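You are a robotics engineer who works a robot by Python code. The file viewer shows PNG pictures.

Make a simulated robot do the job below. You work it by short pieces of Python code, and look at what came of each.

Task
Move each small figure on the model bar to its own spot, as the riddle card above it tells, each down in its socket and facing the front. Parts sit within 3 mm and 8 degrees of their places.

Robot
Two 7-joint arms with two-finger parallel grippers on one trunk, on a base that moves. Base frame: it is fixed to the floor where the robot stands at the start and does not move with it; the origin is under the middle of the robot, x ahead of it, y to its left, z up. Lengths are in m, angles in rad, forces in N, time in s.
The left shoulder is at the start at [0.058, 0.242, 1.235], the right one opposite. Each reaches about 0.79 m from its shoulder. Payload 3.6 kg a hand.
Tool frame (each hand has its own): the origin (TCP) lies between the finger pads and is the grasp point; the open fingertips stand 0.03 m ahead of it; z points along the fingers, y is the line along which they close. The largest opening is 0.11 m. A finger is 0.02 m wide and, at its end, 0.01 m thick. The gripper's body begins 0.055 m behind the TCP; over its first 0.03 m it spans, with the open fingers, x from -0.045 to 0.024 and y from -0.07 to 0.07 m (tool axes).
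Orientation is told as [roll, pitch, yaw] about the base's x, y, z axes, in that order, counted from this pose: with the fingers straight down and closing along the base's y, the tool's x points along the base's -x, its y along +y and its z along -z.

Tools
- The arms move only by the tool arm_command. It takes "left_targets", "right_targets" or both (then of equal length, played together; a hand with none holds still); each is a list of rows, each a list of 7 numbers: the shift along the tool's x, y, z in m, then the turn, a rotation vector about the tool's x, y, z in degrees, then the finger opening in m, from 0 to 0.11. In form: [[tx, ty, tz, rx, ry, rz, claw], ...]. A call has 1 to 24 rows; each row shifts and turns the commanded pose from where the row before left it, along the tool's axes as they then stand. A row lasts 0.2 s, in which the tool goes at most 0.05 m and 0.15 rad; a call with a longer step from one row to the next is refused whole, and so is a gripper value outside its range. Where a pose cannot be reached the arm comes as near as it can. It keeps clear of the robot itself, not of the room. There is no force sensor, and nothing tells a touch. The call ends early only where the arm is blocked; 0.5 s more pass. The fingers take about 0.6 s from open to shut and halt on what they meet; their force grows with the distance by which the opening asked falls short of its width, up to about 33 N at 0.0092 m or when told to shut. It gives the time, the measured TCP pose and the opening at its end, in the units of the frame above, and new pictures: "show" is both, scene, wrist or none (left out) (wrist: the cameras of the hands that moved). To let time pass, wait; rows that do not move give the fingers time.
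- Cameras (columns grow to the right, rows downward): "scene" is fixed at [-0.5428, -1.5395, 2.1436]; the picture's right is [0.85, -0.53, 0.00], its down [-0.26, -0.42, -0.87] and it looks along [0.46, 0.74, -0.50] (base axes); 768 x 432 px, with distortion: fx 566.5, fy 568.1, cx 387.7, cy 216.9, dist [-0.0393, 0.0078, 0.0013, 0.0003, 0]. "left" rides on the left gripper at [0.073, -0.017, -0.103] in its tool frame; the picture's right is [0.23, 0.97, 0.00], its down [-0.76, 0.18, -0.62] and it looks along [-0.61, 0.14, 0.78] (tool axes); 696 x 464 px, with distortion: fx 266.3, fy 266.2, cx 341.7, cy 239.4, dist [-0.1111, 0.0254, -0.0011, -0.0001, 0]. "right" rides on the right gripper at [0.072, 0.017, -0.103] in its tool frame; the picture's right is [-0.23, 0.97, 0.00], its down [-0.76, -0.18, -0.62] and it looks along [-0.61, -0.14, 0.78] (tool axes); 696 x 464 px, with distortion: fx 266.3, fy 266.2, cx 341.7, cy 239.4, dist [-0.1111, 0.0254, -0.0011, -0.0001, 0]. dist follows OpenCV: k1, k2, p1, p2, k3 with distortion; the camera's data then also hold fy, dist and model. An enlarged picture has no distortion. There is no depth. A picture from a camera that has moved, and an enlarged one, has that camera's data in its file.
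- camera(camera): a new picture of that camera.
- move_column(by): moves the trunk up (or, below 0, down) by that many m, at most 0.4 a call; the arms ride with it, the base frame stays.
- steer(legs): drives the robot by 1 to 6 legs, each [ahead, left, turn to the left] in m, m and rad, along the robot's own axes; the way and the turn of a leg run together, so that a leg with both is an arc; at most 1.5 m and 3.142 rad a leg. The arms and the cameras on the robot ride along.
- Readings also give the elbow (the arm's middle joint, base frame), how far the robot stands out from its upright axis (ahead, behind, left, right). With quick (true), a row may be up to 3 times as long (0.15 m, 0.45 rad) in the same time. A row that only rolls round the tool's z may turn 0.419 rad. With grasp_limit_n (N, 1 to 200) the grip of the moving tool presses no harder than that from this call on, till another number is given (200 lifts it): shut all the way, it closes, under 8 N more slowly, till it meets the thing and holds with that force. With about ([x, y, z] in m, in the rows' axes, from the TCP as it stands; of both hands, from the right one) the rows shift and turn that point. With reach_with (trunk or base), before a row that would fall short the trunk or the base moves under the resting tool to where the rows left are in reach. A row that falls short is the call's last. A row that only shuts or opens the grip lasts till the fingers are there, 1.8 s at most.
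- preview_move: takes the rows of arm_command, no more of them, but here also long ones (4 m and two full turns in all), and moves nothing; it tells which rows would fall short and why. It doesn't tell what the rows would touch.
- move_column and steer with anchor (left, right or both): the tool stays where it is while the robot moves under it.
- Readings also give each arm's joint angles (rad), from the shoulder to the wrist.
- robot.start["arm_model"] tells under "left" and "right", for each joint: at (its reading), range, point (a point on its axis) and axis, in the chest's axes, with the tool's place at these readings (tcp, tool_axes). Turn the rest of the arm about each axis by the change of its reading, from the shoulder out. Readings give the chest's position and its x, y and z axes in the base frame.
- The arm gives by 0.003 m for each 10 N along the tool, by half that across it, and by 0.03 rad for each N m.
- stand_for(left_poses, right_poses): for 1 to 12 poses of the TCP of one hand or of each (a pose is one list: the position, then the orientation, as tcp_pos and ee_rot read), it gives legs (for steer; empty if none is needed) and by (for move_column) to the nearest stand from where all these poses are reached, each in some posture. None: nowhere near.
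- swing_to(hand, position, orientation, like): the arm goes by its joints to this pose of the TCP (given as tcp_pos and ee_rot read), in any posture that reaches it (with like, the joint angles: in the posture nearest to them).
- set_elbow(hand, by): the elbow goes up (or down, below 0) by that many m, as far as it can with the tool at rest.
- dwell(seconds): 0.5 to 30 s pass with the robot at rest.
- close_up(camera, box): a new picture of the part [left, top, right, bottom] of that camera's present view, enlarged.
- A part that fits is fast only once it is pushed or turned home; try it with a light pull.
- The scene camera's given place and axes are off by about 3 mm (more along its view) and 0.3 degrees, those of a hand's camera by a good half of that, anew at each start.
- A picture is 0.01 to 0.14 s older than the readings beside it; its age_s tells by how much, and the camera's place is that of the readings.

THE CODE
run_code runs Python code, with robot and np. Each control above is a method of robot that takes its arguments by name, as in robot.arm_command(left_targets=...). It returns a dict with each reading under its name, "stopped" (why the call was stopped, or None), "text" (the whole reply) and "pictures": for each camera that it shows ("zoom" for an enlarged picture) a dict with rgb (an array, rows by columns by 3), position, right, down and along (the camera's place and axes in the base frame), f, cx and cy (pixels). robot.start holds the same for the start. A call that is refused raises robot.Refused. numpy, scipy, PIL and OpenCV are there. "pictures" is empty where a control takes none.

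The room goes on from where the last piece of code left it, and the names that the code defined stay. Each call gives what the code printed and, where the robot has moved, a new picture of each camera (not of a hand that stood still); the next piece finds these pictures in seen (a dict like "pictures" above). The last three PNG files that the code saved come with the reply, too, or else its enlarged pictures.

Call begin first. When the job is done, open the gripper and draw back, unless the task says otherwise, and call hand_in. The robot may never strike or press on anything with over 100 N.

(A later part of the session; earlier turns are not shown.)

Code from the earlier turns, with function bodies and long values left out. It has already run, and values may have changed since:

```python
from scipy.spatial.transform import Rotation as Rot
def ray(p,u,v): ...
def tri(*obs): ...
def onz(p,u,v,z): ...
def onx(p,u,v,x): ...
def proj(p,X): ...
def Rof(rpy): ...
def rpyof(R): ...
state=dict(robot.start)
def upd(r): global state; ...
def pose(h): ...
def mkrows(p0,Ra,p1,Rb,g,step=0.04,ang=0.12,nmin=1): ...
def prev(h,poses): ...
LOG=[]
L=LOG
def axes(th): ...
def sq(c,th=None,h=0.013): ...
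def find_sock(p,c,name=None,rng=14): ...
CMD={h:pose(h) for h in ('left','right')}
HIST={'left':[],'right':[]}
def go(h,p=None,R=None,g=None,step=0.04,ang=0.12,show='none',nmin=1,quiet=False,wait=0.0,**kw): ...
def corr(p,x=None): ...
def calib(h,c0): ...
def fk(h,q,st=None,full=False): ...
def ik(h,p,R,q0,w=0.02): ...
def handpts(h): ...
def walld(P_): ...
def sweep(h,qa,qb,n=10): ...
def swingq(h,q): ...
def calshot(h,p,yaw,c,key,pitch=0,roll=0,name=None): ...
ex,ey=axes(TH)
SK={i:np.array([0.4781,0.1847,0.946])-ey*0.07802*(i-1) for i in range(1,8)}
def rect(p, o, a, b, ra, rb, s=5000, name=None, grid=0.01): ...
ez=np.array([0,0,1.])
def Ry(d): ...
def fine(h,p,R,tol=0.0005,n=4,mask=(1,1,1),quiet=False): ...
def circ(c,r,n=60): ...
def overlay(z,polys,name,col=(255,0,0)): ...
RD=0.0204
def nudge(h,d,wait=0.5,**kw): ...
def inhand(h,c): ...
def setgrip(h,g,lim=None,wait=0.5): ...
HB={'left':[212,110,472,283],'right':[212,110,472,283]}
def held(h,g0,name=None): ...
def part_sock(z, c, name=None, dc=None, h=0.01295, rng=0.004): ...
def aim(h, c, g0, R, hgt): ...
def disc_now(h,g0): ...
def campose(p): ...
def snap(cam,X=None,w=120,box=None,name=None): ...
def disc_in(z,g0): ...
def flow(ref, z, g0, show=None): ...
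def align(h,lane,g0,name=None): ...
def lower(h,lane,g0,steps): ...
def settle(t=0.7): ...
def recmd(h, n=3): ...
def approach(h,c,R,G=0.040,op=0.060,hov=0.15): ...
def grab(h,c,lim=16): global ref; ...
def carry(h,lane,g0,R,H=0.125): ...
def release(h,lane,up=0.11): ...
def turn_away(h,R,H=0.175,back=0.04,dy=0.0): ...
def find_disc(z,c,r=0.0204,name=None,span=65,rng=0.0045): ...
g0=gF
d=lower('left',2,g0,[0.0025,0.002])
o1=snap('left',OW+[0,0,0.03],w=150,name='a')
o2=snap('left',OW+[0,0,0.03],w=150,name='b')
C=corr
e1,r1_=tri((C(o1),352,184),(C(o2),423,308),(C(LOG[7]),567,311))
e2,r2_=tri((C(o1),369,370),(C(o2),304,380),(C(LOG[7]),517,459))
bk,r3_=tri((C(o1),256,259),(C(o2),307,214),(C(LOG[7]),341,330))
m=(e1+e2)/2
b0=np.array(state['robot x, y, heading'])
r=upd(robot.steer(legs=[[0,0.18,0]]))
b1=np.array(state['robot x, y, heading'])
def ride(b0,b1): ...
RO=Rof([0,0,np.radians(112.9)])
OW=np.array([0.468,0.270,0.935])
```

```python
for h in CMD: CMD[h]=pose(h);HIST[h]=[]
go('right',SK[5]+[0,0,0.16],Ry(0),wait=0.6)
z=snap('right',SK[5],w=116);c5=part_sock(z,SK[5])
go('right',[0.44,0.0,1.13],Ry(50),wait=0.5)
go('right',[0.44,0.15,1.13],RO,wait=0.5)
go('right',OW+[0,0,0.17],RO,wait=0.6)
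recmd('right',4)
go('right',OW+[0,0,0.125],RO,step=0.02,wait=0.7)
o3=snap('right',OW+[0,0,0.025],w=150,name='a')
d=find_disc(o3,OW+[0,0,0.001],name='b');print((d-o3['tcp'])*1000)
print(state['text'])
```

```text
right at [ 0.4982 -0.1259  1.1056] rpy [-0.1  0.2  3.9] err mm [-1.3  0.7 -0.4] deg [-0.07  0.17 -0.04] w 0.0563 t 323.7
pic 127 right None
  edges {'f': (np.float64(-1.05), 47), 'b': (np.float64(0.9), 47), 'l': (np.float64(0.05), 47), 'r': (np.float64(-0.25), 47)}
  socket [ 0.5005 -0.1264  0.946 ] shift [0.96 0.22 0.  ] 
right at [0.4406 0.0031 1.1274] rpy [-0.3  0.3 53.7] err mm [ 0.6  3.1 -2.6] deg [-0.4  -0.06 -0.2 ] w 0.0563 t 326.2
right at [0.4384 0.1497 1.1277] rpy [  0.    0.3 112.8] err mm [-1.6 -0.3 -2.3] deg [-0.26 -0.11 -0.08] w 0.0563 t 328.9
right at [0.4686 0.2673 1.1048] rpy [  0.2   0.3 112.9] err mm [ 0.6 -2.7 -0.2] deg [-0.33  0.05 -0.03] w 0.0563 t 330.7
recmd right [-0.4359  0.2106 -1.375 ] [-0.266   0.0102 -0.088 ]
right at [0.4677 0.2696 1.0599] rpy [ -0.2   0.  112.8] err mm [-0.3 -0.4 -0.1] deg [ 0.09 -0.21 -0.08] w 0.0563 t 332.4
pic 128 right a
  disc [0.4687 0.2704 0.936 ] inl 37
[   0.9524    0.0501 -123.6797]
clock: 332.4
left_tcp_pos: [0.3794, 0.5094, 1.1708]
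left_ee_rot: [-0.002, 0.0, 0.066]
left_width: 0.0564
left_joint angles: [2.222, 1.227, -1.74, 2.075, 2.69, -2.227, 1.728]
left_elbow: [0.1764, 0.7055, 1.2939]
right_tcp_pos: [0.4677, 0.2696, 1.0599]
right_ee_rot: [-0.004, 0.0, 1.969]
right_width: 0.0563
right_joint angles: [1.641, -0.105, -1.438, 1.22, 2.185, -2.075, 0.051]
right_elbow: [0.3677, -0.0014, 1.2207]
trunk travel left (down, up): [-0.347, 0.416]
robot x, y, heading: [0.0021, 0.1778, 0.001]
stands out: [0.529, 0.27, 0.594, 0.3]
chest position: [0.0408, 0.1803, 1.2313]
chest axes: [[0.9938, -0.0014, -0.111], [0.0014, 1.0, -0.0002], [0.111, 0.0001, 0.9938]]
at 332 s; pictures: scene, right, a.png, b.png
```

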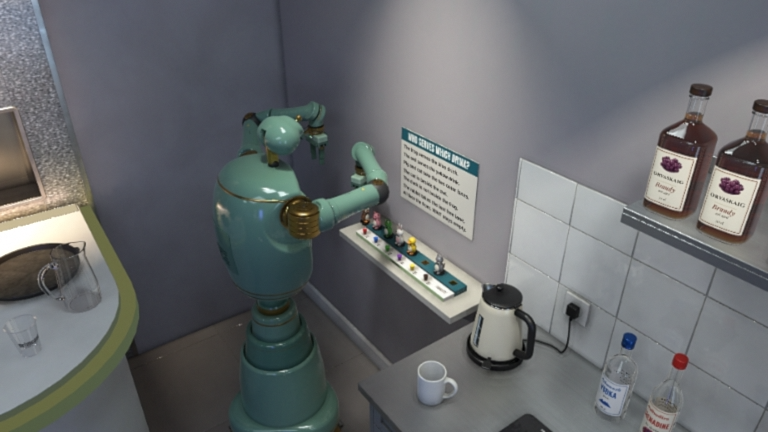

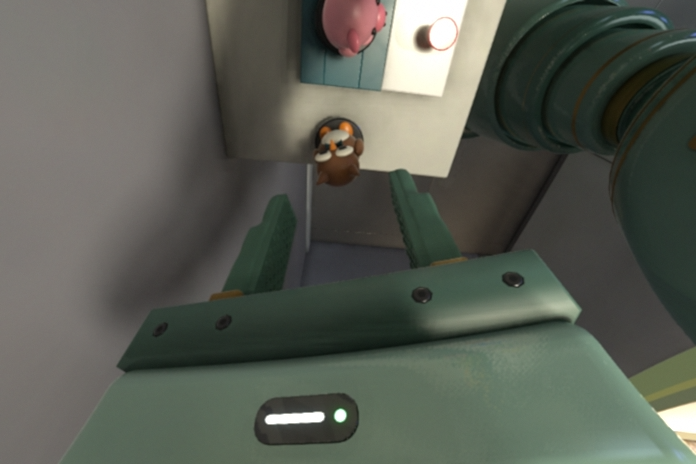

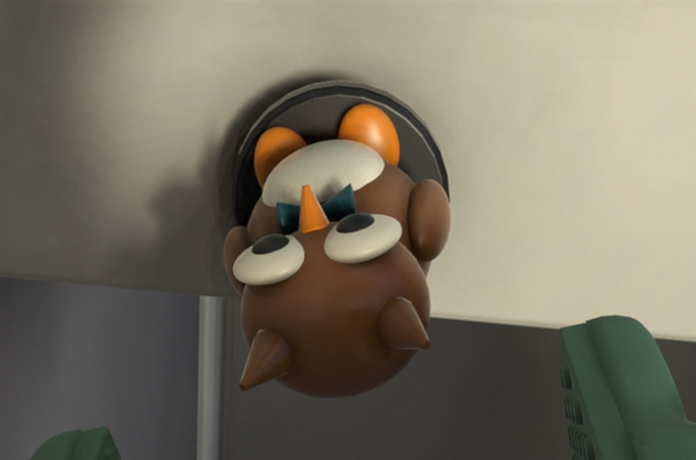

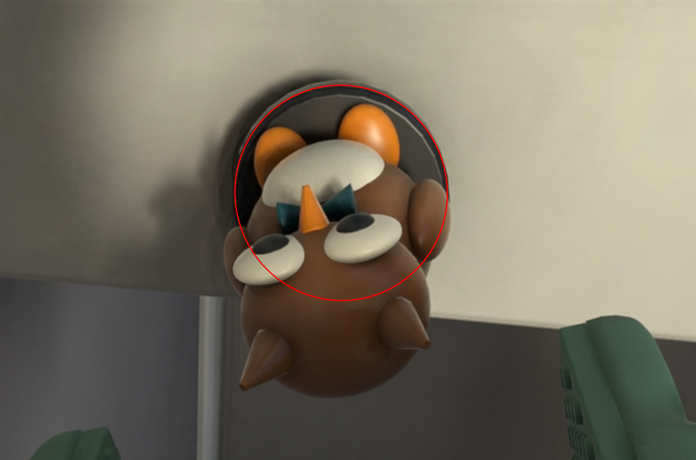

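```python
A=onz(C(o3),430,347,1.009);B=onz(C(o3),241,388,1.009);v=B-A;print(np.degrees(np.arctan2(v[1],v[0])),np.linalg.norm(v),(A+B)/2, 'hand yaw',np.degrees(rpyof(o3['R'])))
go('right',OW+[0.0012,-0.0002,0.08],RO,step=0.012,wait=0.6)
z=snap('right',box=HB['right'],name='b');d=find_disc(z,OW+[0,0,0.001]);print((d-z['tcp'])*1000)
assert np.abs((d-z['tcp'])[:2]).max()<0.004
go('right',OW+[0.0012,-0.0002,0.042],RO,step=0.010,wait=0.7)
z=snap('right',box=HB['right']);d=find_disc(z,OW+[0,0,0.001],name='a');print((z['R'].T@(d-z['tcp']))*1000)
zl=snap('left',OW+[0,0,0.03],w=130,name='c')
```

```text
22.927978996784635 0.027857117770046468 [0.4687 0.2701 1.009 ] hand yaw [ -0.2753   0.0095 112.8246]
right at [0.4695 0.2693 1.0175] rpy [ -0.2   0.  112.8] err mm [ 0.3 -0.5  2.5] deg [ 0.09 -0.21 -0.08] w 0.0563 t 334.1
pic 129 right b
  disc [0.4694 0.2695 0.936 ] inl 42
[ -0.4798   0.172  -79.484 ]
right at [0.4712 0.2691 0.9788] rpy [ -0.2   0.  112.8] err mm [ 2.  -0.7  1.8] deg [ 0.09 -0.21 -0.08] w 0.0563 t 336.0
pic 130 right None
  disc [0.4695 0.2706 0.936 ] inl 41
[-0.6282  1.1355 42.0622]
pic 131 left c
at 336 s; pictures: scene, right, b.png, a.png, c.png
```

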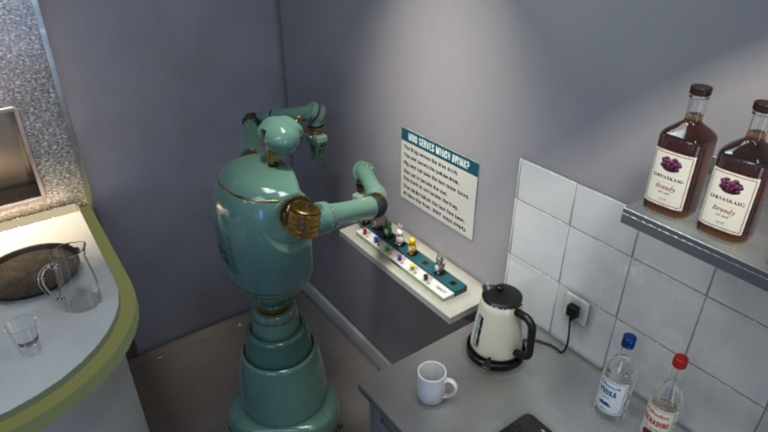

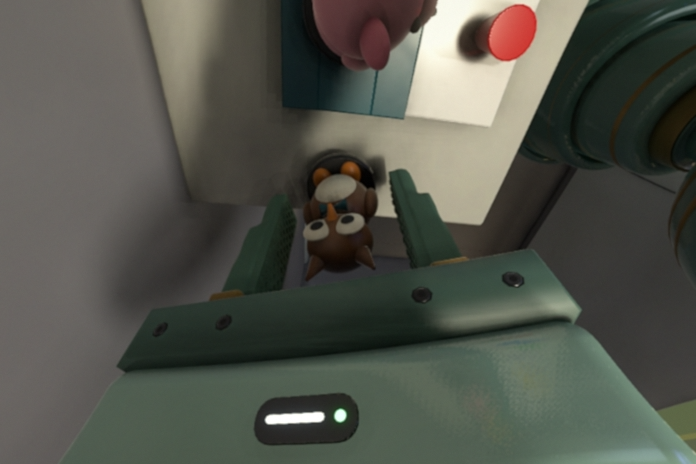

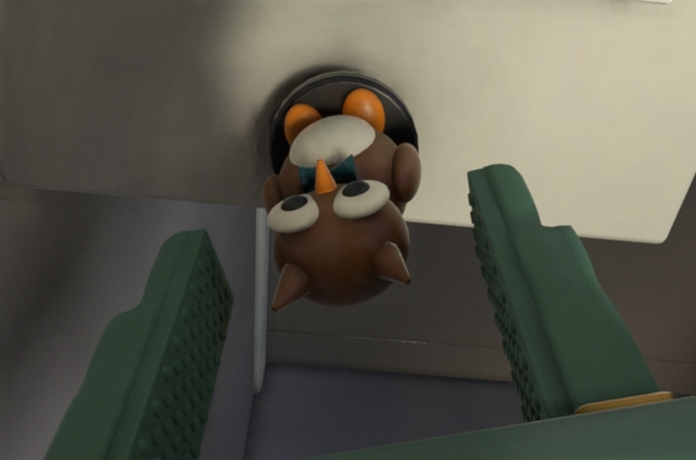

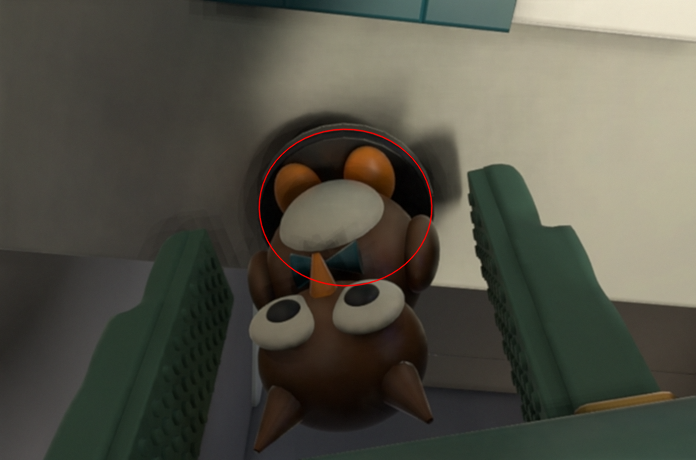

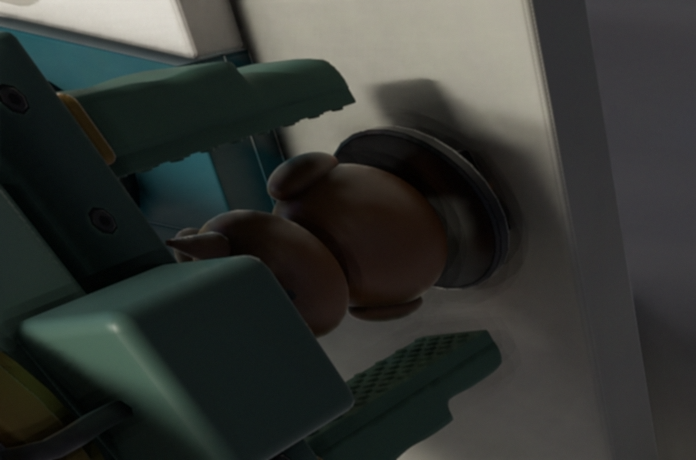

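```python
setgrip('right',0.049);setgrip('right',0.044);setgrip('right',0.0,lim=16,wait=0.8)
ref=snap('right',box=HB['right'],name='a')
assert 0.034<state['right_width']<0.043
g0=np.array([0.0005,0.001,0.0418])
flow(LOG[130],ref,g0)
nudge('right',[0,0,0.03],step=0.008)
z=snap('right',box=HB['right']);flow(ref,z,g0);overlay(z,[circ(disc_in(z,g0),RD)],'b')
zl=snap('left',OW+[0,0,0.05],w=130,name='c')
```

```text
right width 0.0489 at [0.4699 0.2702 0.9775] cmd-meas [-0.7 -0.4 -0.5]
right width 0.044 at [0.4697 0.2706 0.978 ] cmd-meas [-0.5 -0.8 -1. ]
right width 0.0394 at [0.47   0.2704 0.9777] cmd-meas [-0.8 -0.6 -0.7]
pic 132 right a
  figure shift px [('feet', -2, 0, 1.0), ('belly', -2, 0, 1.0), ('face', -2, 0, 1.0)]
right at [0.4686 0.2705 1.0071] rpy [ -0.1  -0.1 112.8] err mm [-0.6  0.7  0.1] deg [ 0.1  -0.08 -0.08] w 0.0394 t 341.3
pic 133 right None
  figure shift px [('feet', 0, 0, 0.99), ('belly', 0, 0, 0.99), ('face', 0, 0, 1.0)]
pic 134 left c
at 341 s; pictures: scene, right, a.png, b.png, c.png
```

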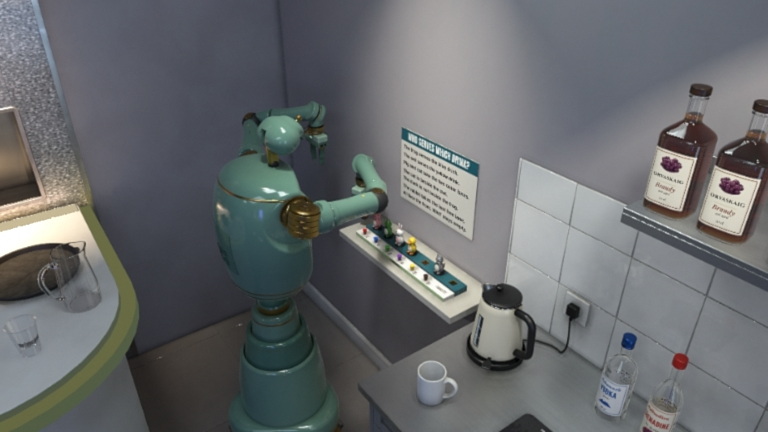

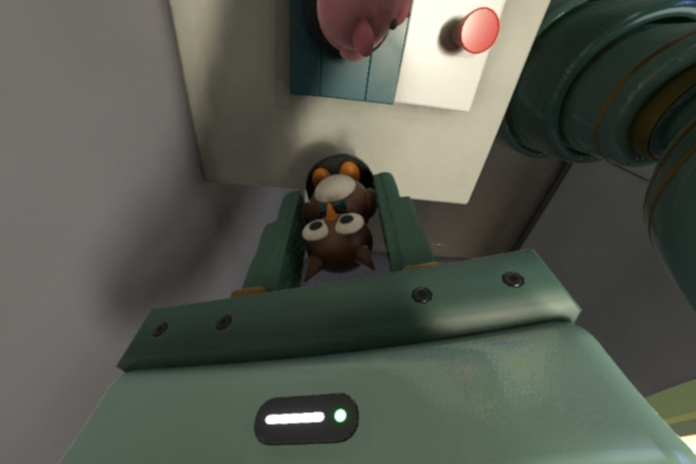

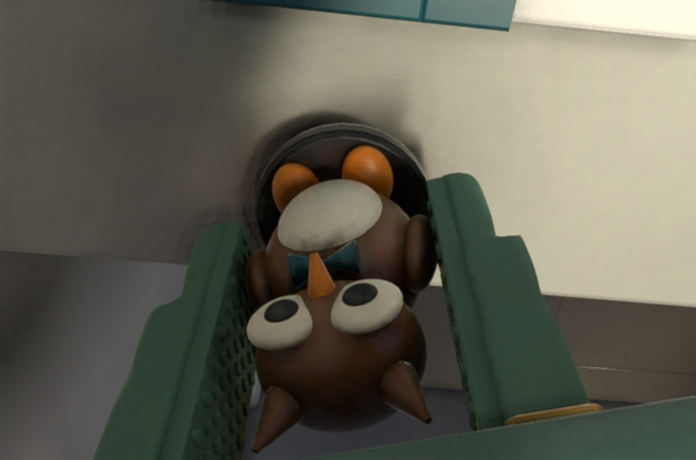

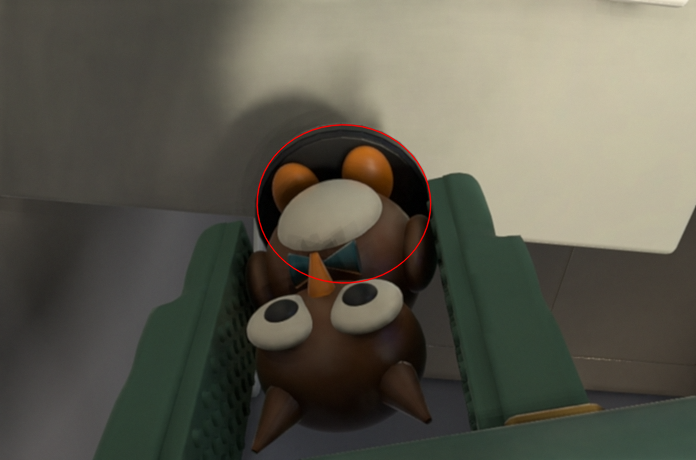

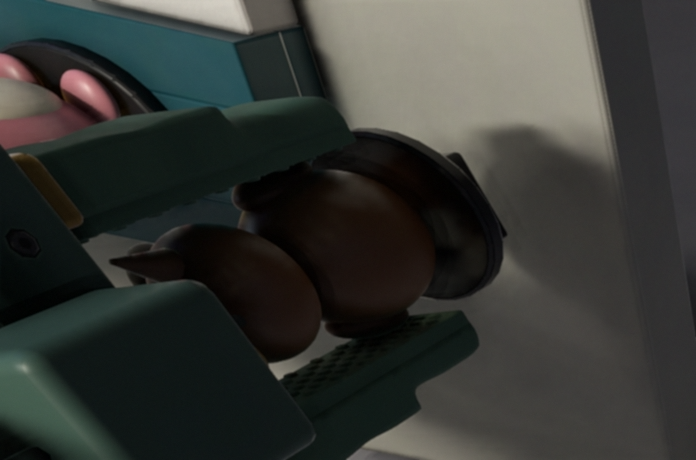

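```python
g0=np.array([0.0005,0.0007,0.0418])
turn_away('right',Ry(0),H=0.185,back=0.03,dy=-0.28)
e=carry('right',5,g0,Ry(0),H=0.135)
```

```text
right at [0.4706 0.2718 1.1331] rpy [ -0.1  -0.1 112.8] err mm [1.4 2.  2.1] deg [ 0.1  -0.08 -0.08] w 0.0394 t 342.9
right at [0.4378 0.2693 1.1319] rpy [ -0.1  -0.1 112.8] err mm [-1.5  1.6  0.9] deg [ 0.1  -0.08 -0.08] w 0.0394 t 343.7
right at [ 0.4574 -0.011   1.1323] rpy [0.1 0.1 4.2] err mm [-1.1  0.6  1.3] deg [0.11 0.12 0.24] w 0.0394 t 348.2
right at [ 0.4578 -0.0099  1.1257] rpy [0.1 0.1 4.3] err mm [-0.7  1.7  1.9] deg [0.11 0.12 0.36] w 0.0394 t 348.9
right at [ 0.4998 -0.1282  1.1238] rpy [0.1 0.1 3.7] err mm [-0.3 -0.9  0. ] deg [ 0.11  0.06 -0.22] w 0.0394 t 351.2
pic 135 right None
  edges {'f': (np.float64(0.1), 47), 'b': (np.float64(0.0), 47), 'l': (np.float64(0.6), 47), 'r': (np.float64(-0.65), 47)}
  socket [ 0.4995 -0.126   0.946 ] shift [-0.09  0.62  0.  ] 
  socket - disc [   1.7    1.2 -134.7]
right at [ 0.501  -0.1275  1.0274] rpy [0.1 0.1 3.8] err mm [ 0.9 -0.2 -1.4] deg [ 0.11  0.06 -0.16] w 0.0394 t 353.6
pic 136 right None
  edges {'f': (np.float64(0.15), 47), 'l': (np.float64(0.0), 20), 'r': (np.float64(-0.4), 9)}
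  socket [ 0.4994 -0.1265  0.946 ] shift [-0.16  0.19  0.  ] 
  socket - disc mm [ -0.12   0.7  -39.49]
  figure shift px [('feet', -1, 1, 0.84), ('belly', -1, 1, 0.8), ('face', 0, 0, 0.91)]
right at [ 0.5002 -0.1276  1.02  ] rpy [0.1 0.1 3.8] err mm [ 0.2 -1.  -0.3] deg [ 0.11  0.06 -0.16] w 0.0394 t 355.0
pic 137 right None
  edges {'f': (np.float64(-1.4), 47), 'l': (np.float64(-0.6), 16), 'r': (np.float64(0.35), 8)}
  socket [ 0.501 -0.127  0.946] shift [ 1.43 -0.38  0.  ] 
  socket - disc mm [  0.33  -0.21 -32.96]
  figure shift px [('feet', -1, 1, 0.84), ('belly', -1, 1, 0.8), ('face', 0, 0, 0.91)]
at 355 s; pictures: scene, right, a.png, b.png
```

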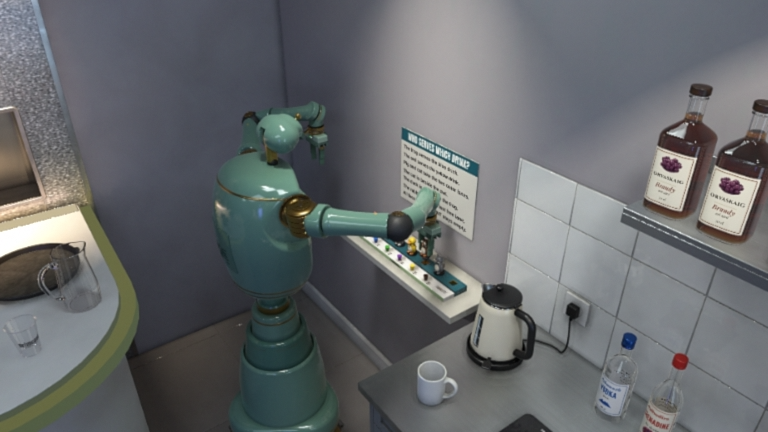

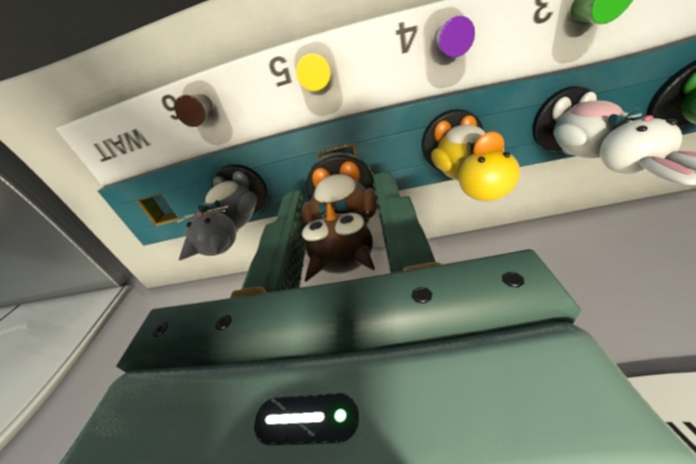

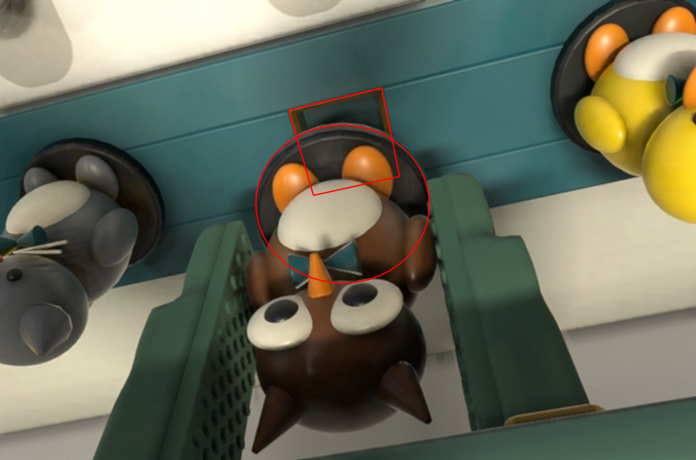

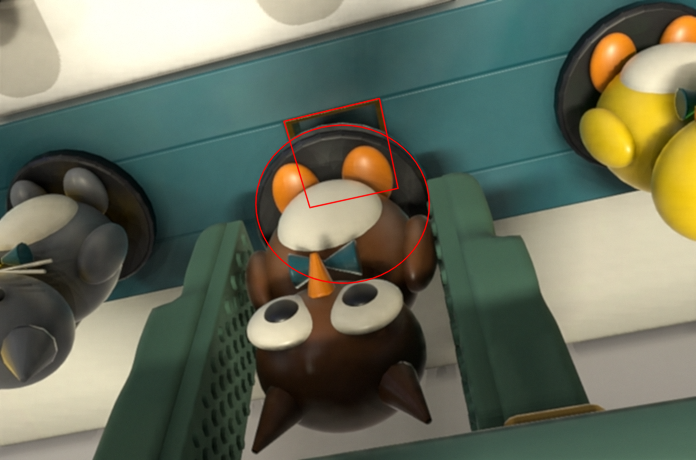

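```python
ref=LOG[137]
nudge('right',[0.0002,-0.0001,-0.009],step=0.004)
d=lower('right',5,g0,[0.005,0.005,0.005,0.004])
```

```text
right at [ 0.501  -0.1274  1.012 ] rpy [0.1 0.1 3.8] err mm [ 0.8 -0.7  0.7] deg [ 0.11  0.06 -0.16] w 0.0394 t 356.4
pic 138 right None
  disc above seat mm [-0.4  0.4 17.4] lag [0.1 0.5 0.2] w 0.0394
  figure shift px [('feet', 0, 0, 1.0), ('belly', 0, 0, 1.0), ('face', 0, 0, 1.0)]
pic 139 right None
  disc above seat mm [ 1.6  0.7 12.5] lag [1.4 0.3 0.4] w 0.0394
  figure shift px [('feet', 0, 0, 0.99), ('belly', 0, 0, 1.0), ('face', 0, 0, 1.0)]
pic 140 right None
  disc above seat mm [ 1.1 -0.8  6.8] lag [ 0.9 -1.2  0.2] w 0.0394
  figure shift px [('feet', 0, 0, 0.99), ('belly', 0, 0, 1.0), ('face', 0, 0, 0.99)]
pic 141 right None
  disc above seat mm [-0.5  1.3  1.7] lag [ 0.3  0.3 -1.4] w 0.0394
  figure shift px [('feet', 0, 0, 0.99), ('belly', 0, 0, 0.99), ('face', 0, 1, 1.0)]
at 361 s; pictures: scene, right, a.png
```

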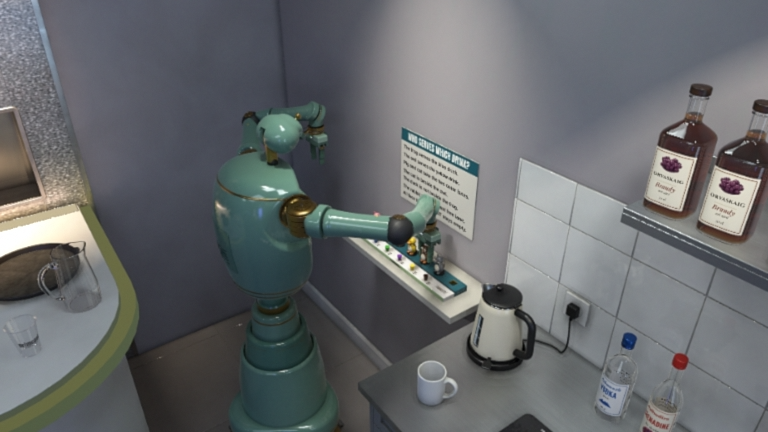

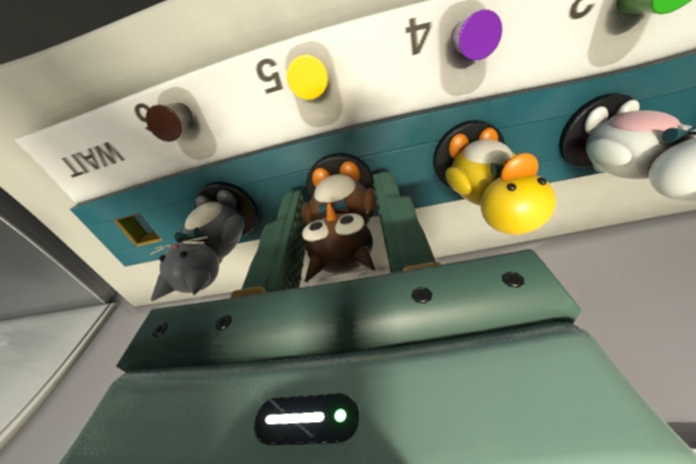

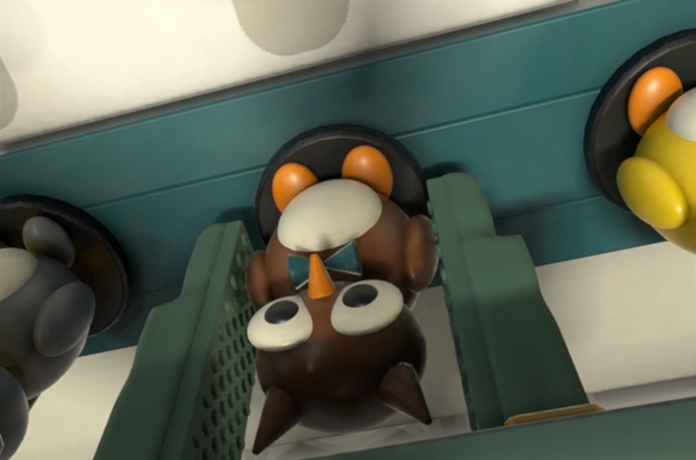

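```python
d=lower('right',5,g0,[0.002,0.0015])
assert d[2]<0.0015
release('right',5,up=0.125)
go('right',[0.42,-0.10,1.12],Rof(np.radians([0,-25,10])),wait=0.7)
z=snap('right',SK[5]+[0,0,0.04],w=330)
rect(z,SK[5],-ey,ez,(-0.11,0.11),(-0.03,0.10),s=4500,name='a')
go('right',[0.41,0.13,1.12],Rof(np.radians([0,-30,10])),wait=0.7)
z=snap('right',SK[2]+[0,0,0.04],w=330)
rect(z,SK[2],-ey,ez,(-0.11,0.11),(-0.03,0.10),s=4500,name='b')
```

```text
pic 142 right None
  disc above seat mm [ 0.9  0.4 -0.3] lag [ 1.  -0.4 -0.8] w 0.0394
  figure shift px [('feet', 0, 0, 0.99), ('belly', 0, 0, 0.99), ('face', 0, 1, 1.0)]
pic 143 right None
  disc above seat mm [ 0.5 -1.1  1.2] lag [ 0.7 -0.9  1.2] w 0.0394
  figure shift px [('feet', 0, 0, 0.99), ('belly', 0, 0, 0.99), ('face', 0, 1, 0.99)]
right width 0.0565 at [ 0.5011 -0.1274  0.9883] cmd-meas [-0.9  0.7  0.5]
pic 144 right None
  disc [ 0.4988 -0.1276  0.947 ] inl 57
right at [ 0.4994 -0.1259  1.1137] rpy [0.  0.2 3.7] err mm [-0.8  0.8 -0.1] deg [-0.02  0.23 -0.22] w 0.0565 t 366.9
pic 145 right None
  disc [ 0.4999 -0.1271  0.947 ] inl 57
right at [ 0.4187 -0.1006  1.1215] rpy [  0.1 -24.9   9.8] err mm [-1.3 -0.6  1.5] deg [ 0.04  0.08 -0.18] w 0.0565 t 368.9
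pic 146 right None
right at [0.4106 0.131  1.1186] rpy [  0.3 -29.8   9.6] err mm [ 0.6  1.  -1.4] deg [ 0.21  0.25 -0.23] w 0.0565 t 371.2
pic 147 right None
at 371 s; pictures: scene, right, c.png, a.png, b.png
```

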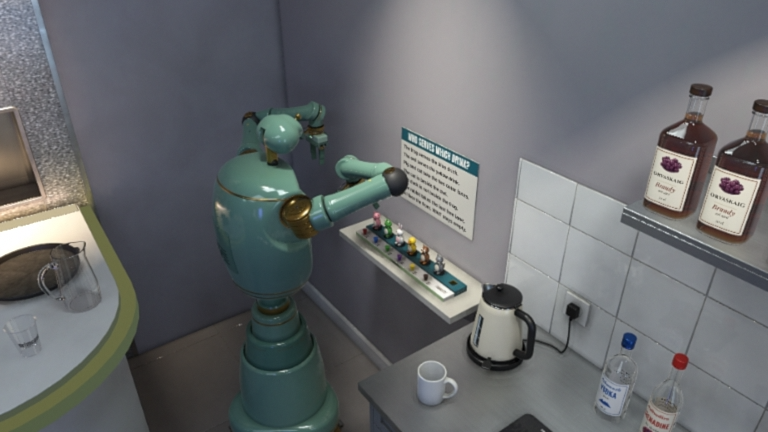

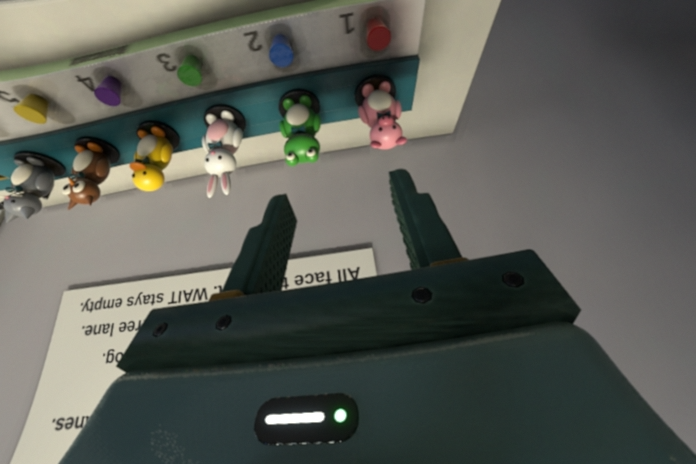

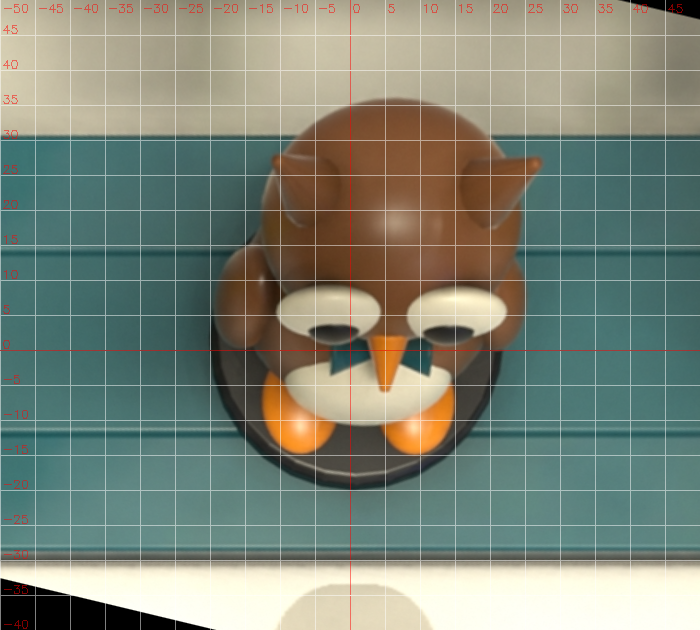

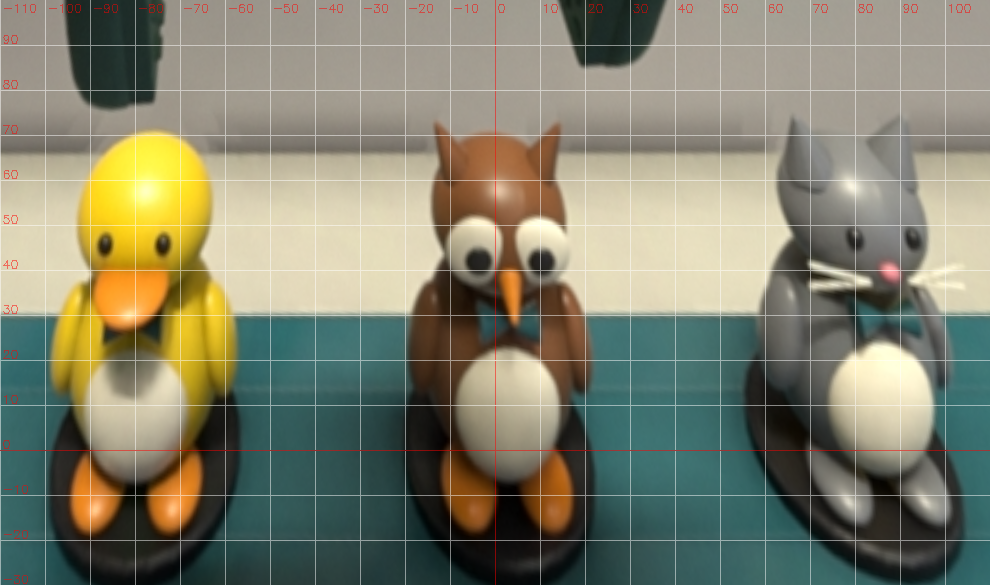

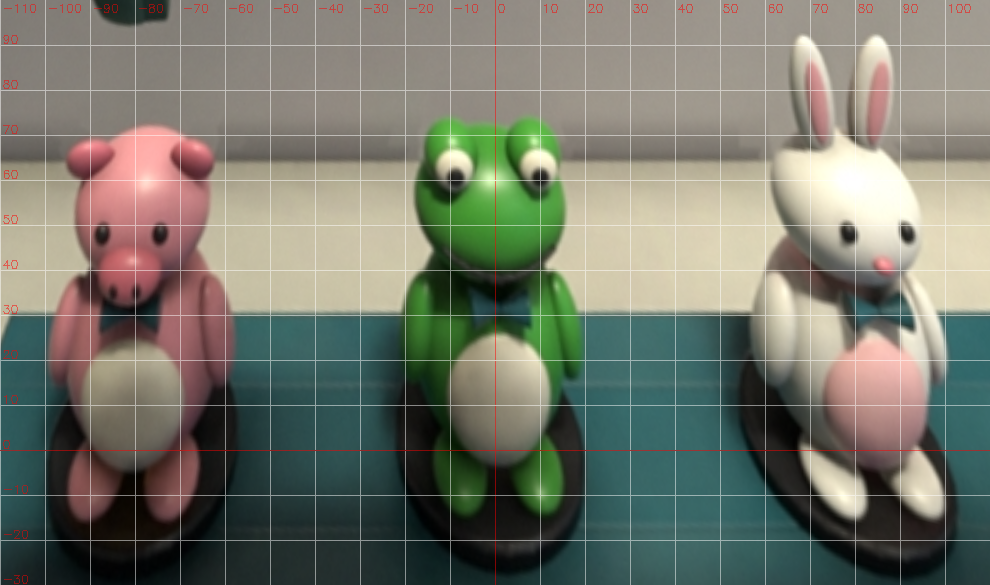

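```python
go('right',[0.38,0.02,1.19],Ry(0),g=0.11)
go('right',[0.34,-0.02,1.19],Ry(0),wait=0.5)
setgrip('left',0.11);settle(2.0)
a=snap('scene',box=[345,205,425,250],name='a')
b=snap('scene',box=[390,235,470,300],name='b')
c=snap('scene',box=[385,115,495,250],name='c')
print(state['text'])
```

```text
right at [0.381  0.0173 1.1871] rpy [ 0.3 -0.3  4.1] err mm [ 1.  -2.7 -2.9] deg [ 0.36 -0.26  0.13] w 0.1101 t 372.6
right at [ 0.3395 -0.0199  1.1883] rpy [ 0.1 -0.3  4.1] err mm [-0.5  0.1 -1.7] deg [ 0.13 -0.28  0.13] w 0.1101 t 374.0
left width 0.1094 at [0.3796 0.5095 1.1712] cmd-meas [-0.3 -0.4 -0.2]
pic 148 scene a
pic 149 scene b
pic 150 scene c
clock: 377.5
left_tcp_pos: [0.3796, 0.5095, 1.1712]
left_ee_rot: [0.0, 0.0, 0.066]
left_width: 0.1094
left_joint angles: [2.201, 1.229, -1.74, 2.075, 2.667, -2.21, 1.714]
left_elbow: [0.1757, 0.7061, 1.2959]
right_tcp_pos: [0.3394, -0.02, 1.1883]
right_ee_rot: [0.002, -0.005, 0.071]
right_width: 0.1101
right_joint angles: [2.353, 0.897, -1.801, 2.227, 2.69, -1.902, 1.819]
right_elbow: [0.2295, -0.2876, 1.3643]
trunk travel left (down, up): [-0.351, 0.412]
robot x, y, heading: [0.0021, 0.1778, 0.001]
stands out: [0.432, 0.27, 0.594, 0.535]
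chest position: [0.0393, 0.1799, 1.2371]
chest axes: [[0.9943, -0.0014, -0.1067], [0.0014, 1.0, -0.0001], [0.1067, -0.0001, 0.9943]]
at 377 s; pictures: scene, right, left, a.png, b.png, c.png
```

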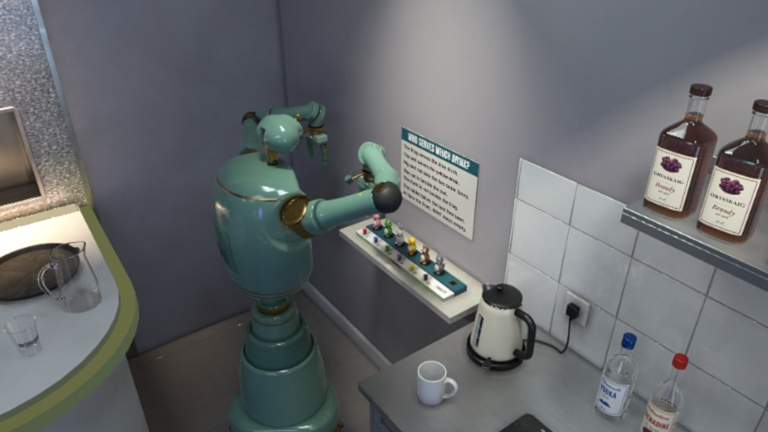

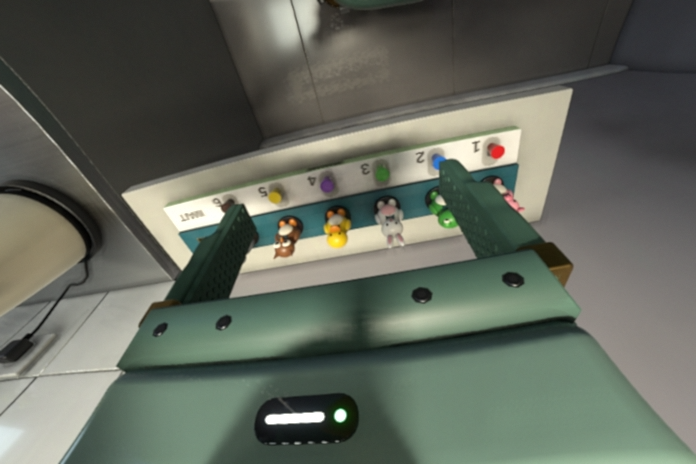

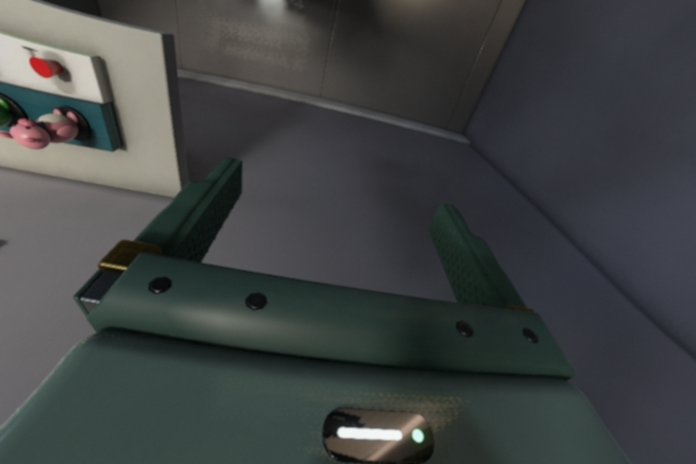

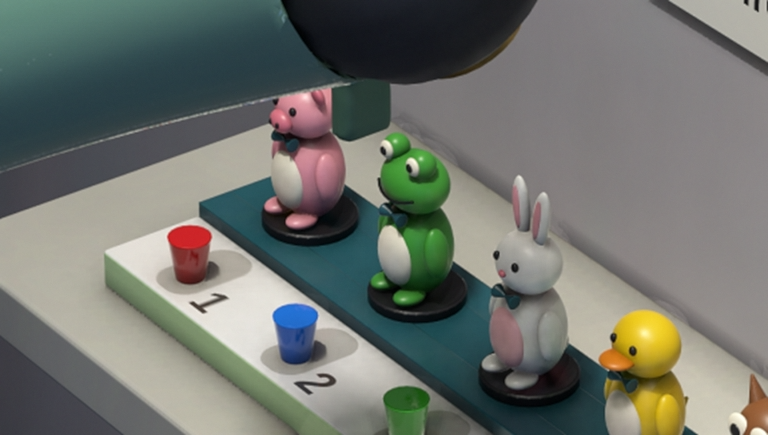

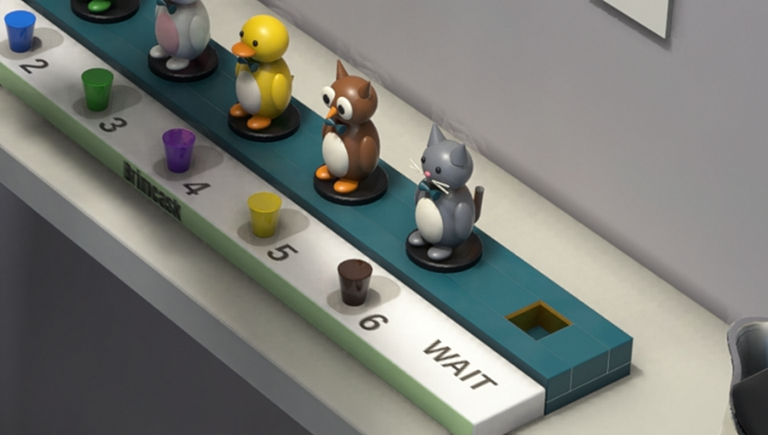

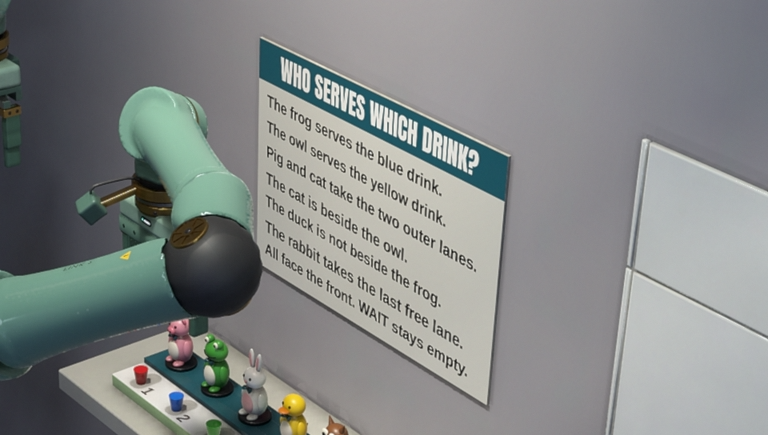

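Request:
hand_in()

```text
Handed in.
```

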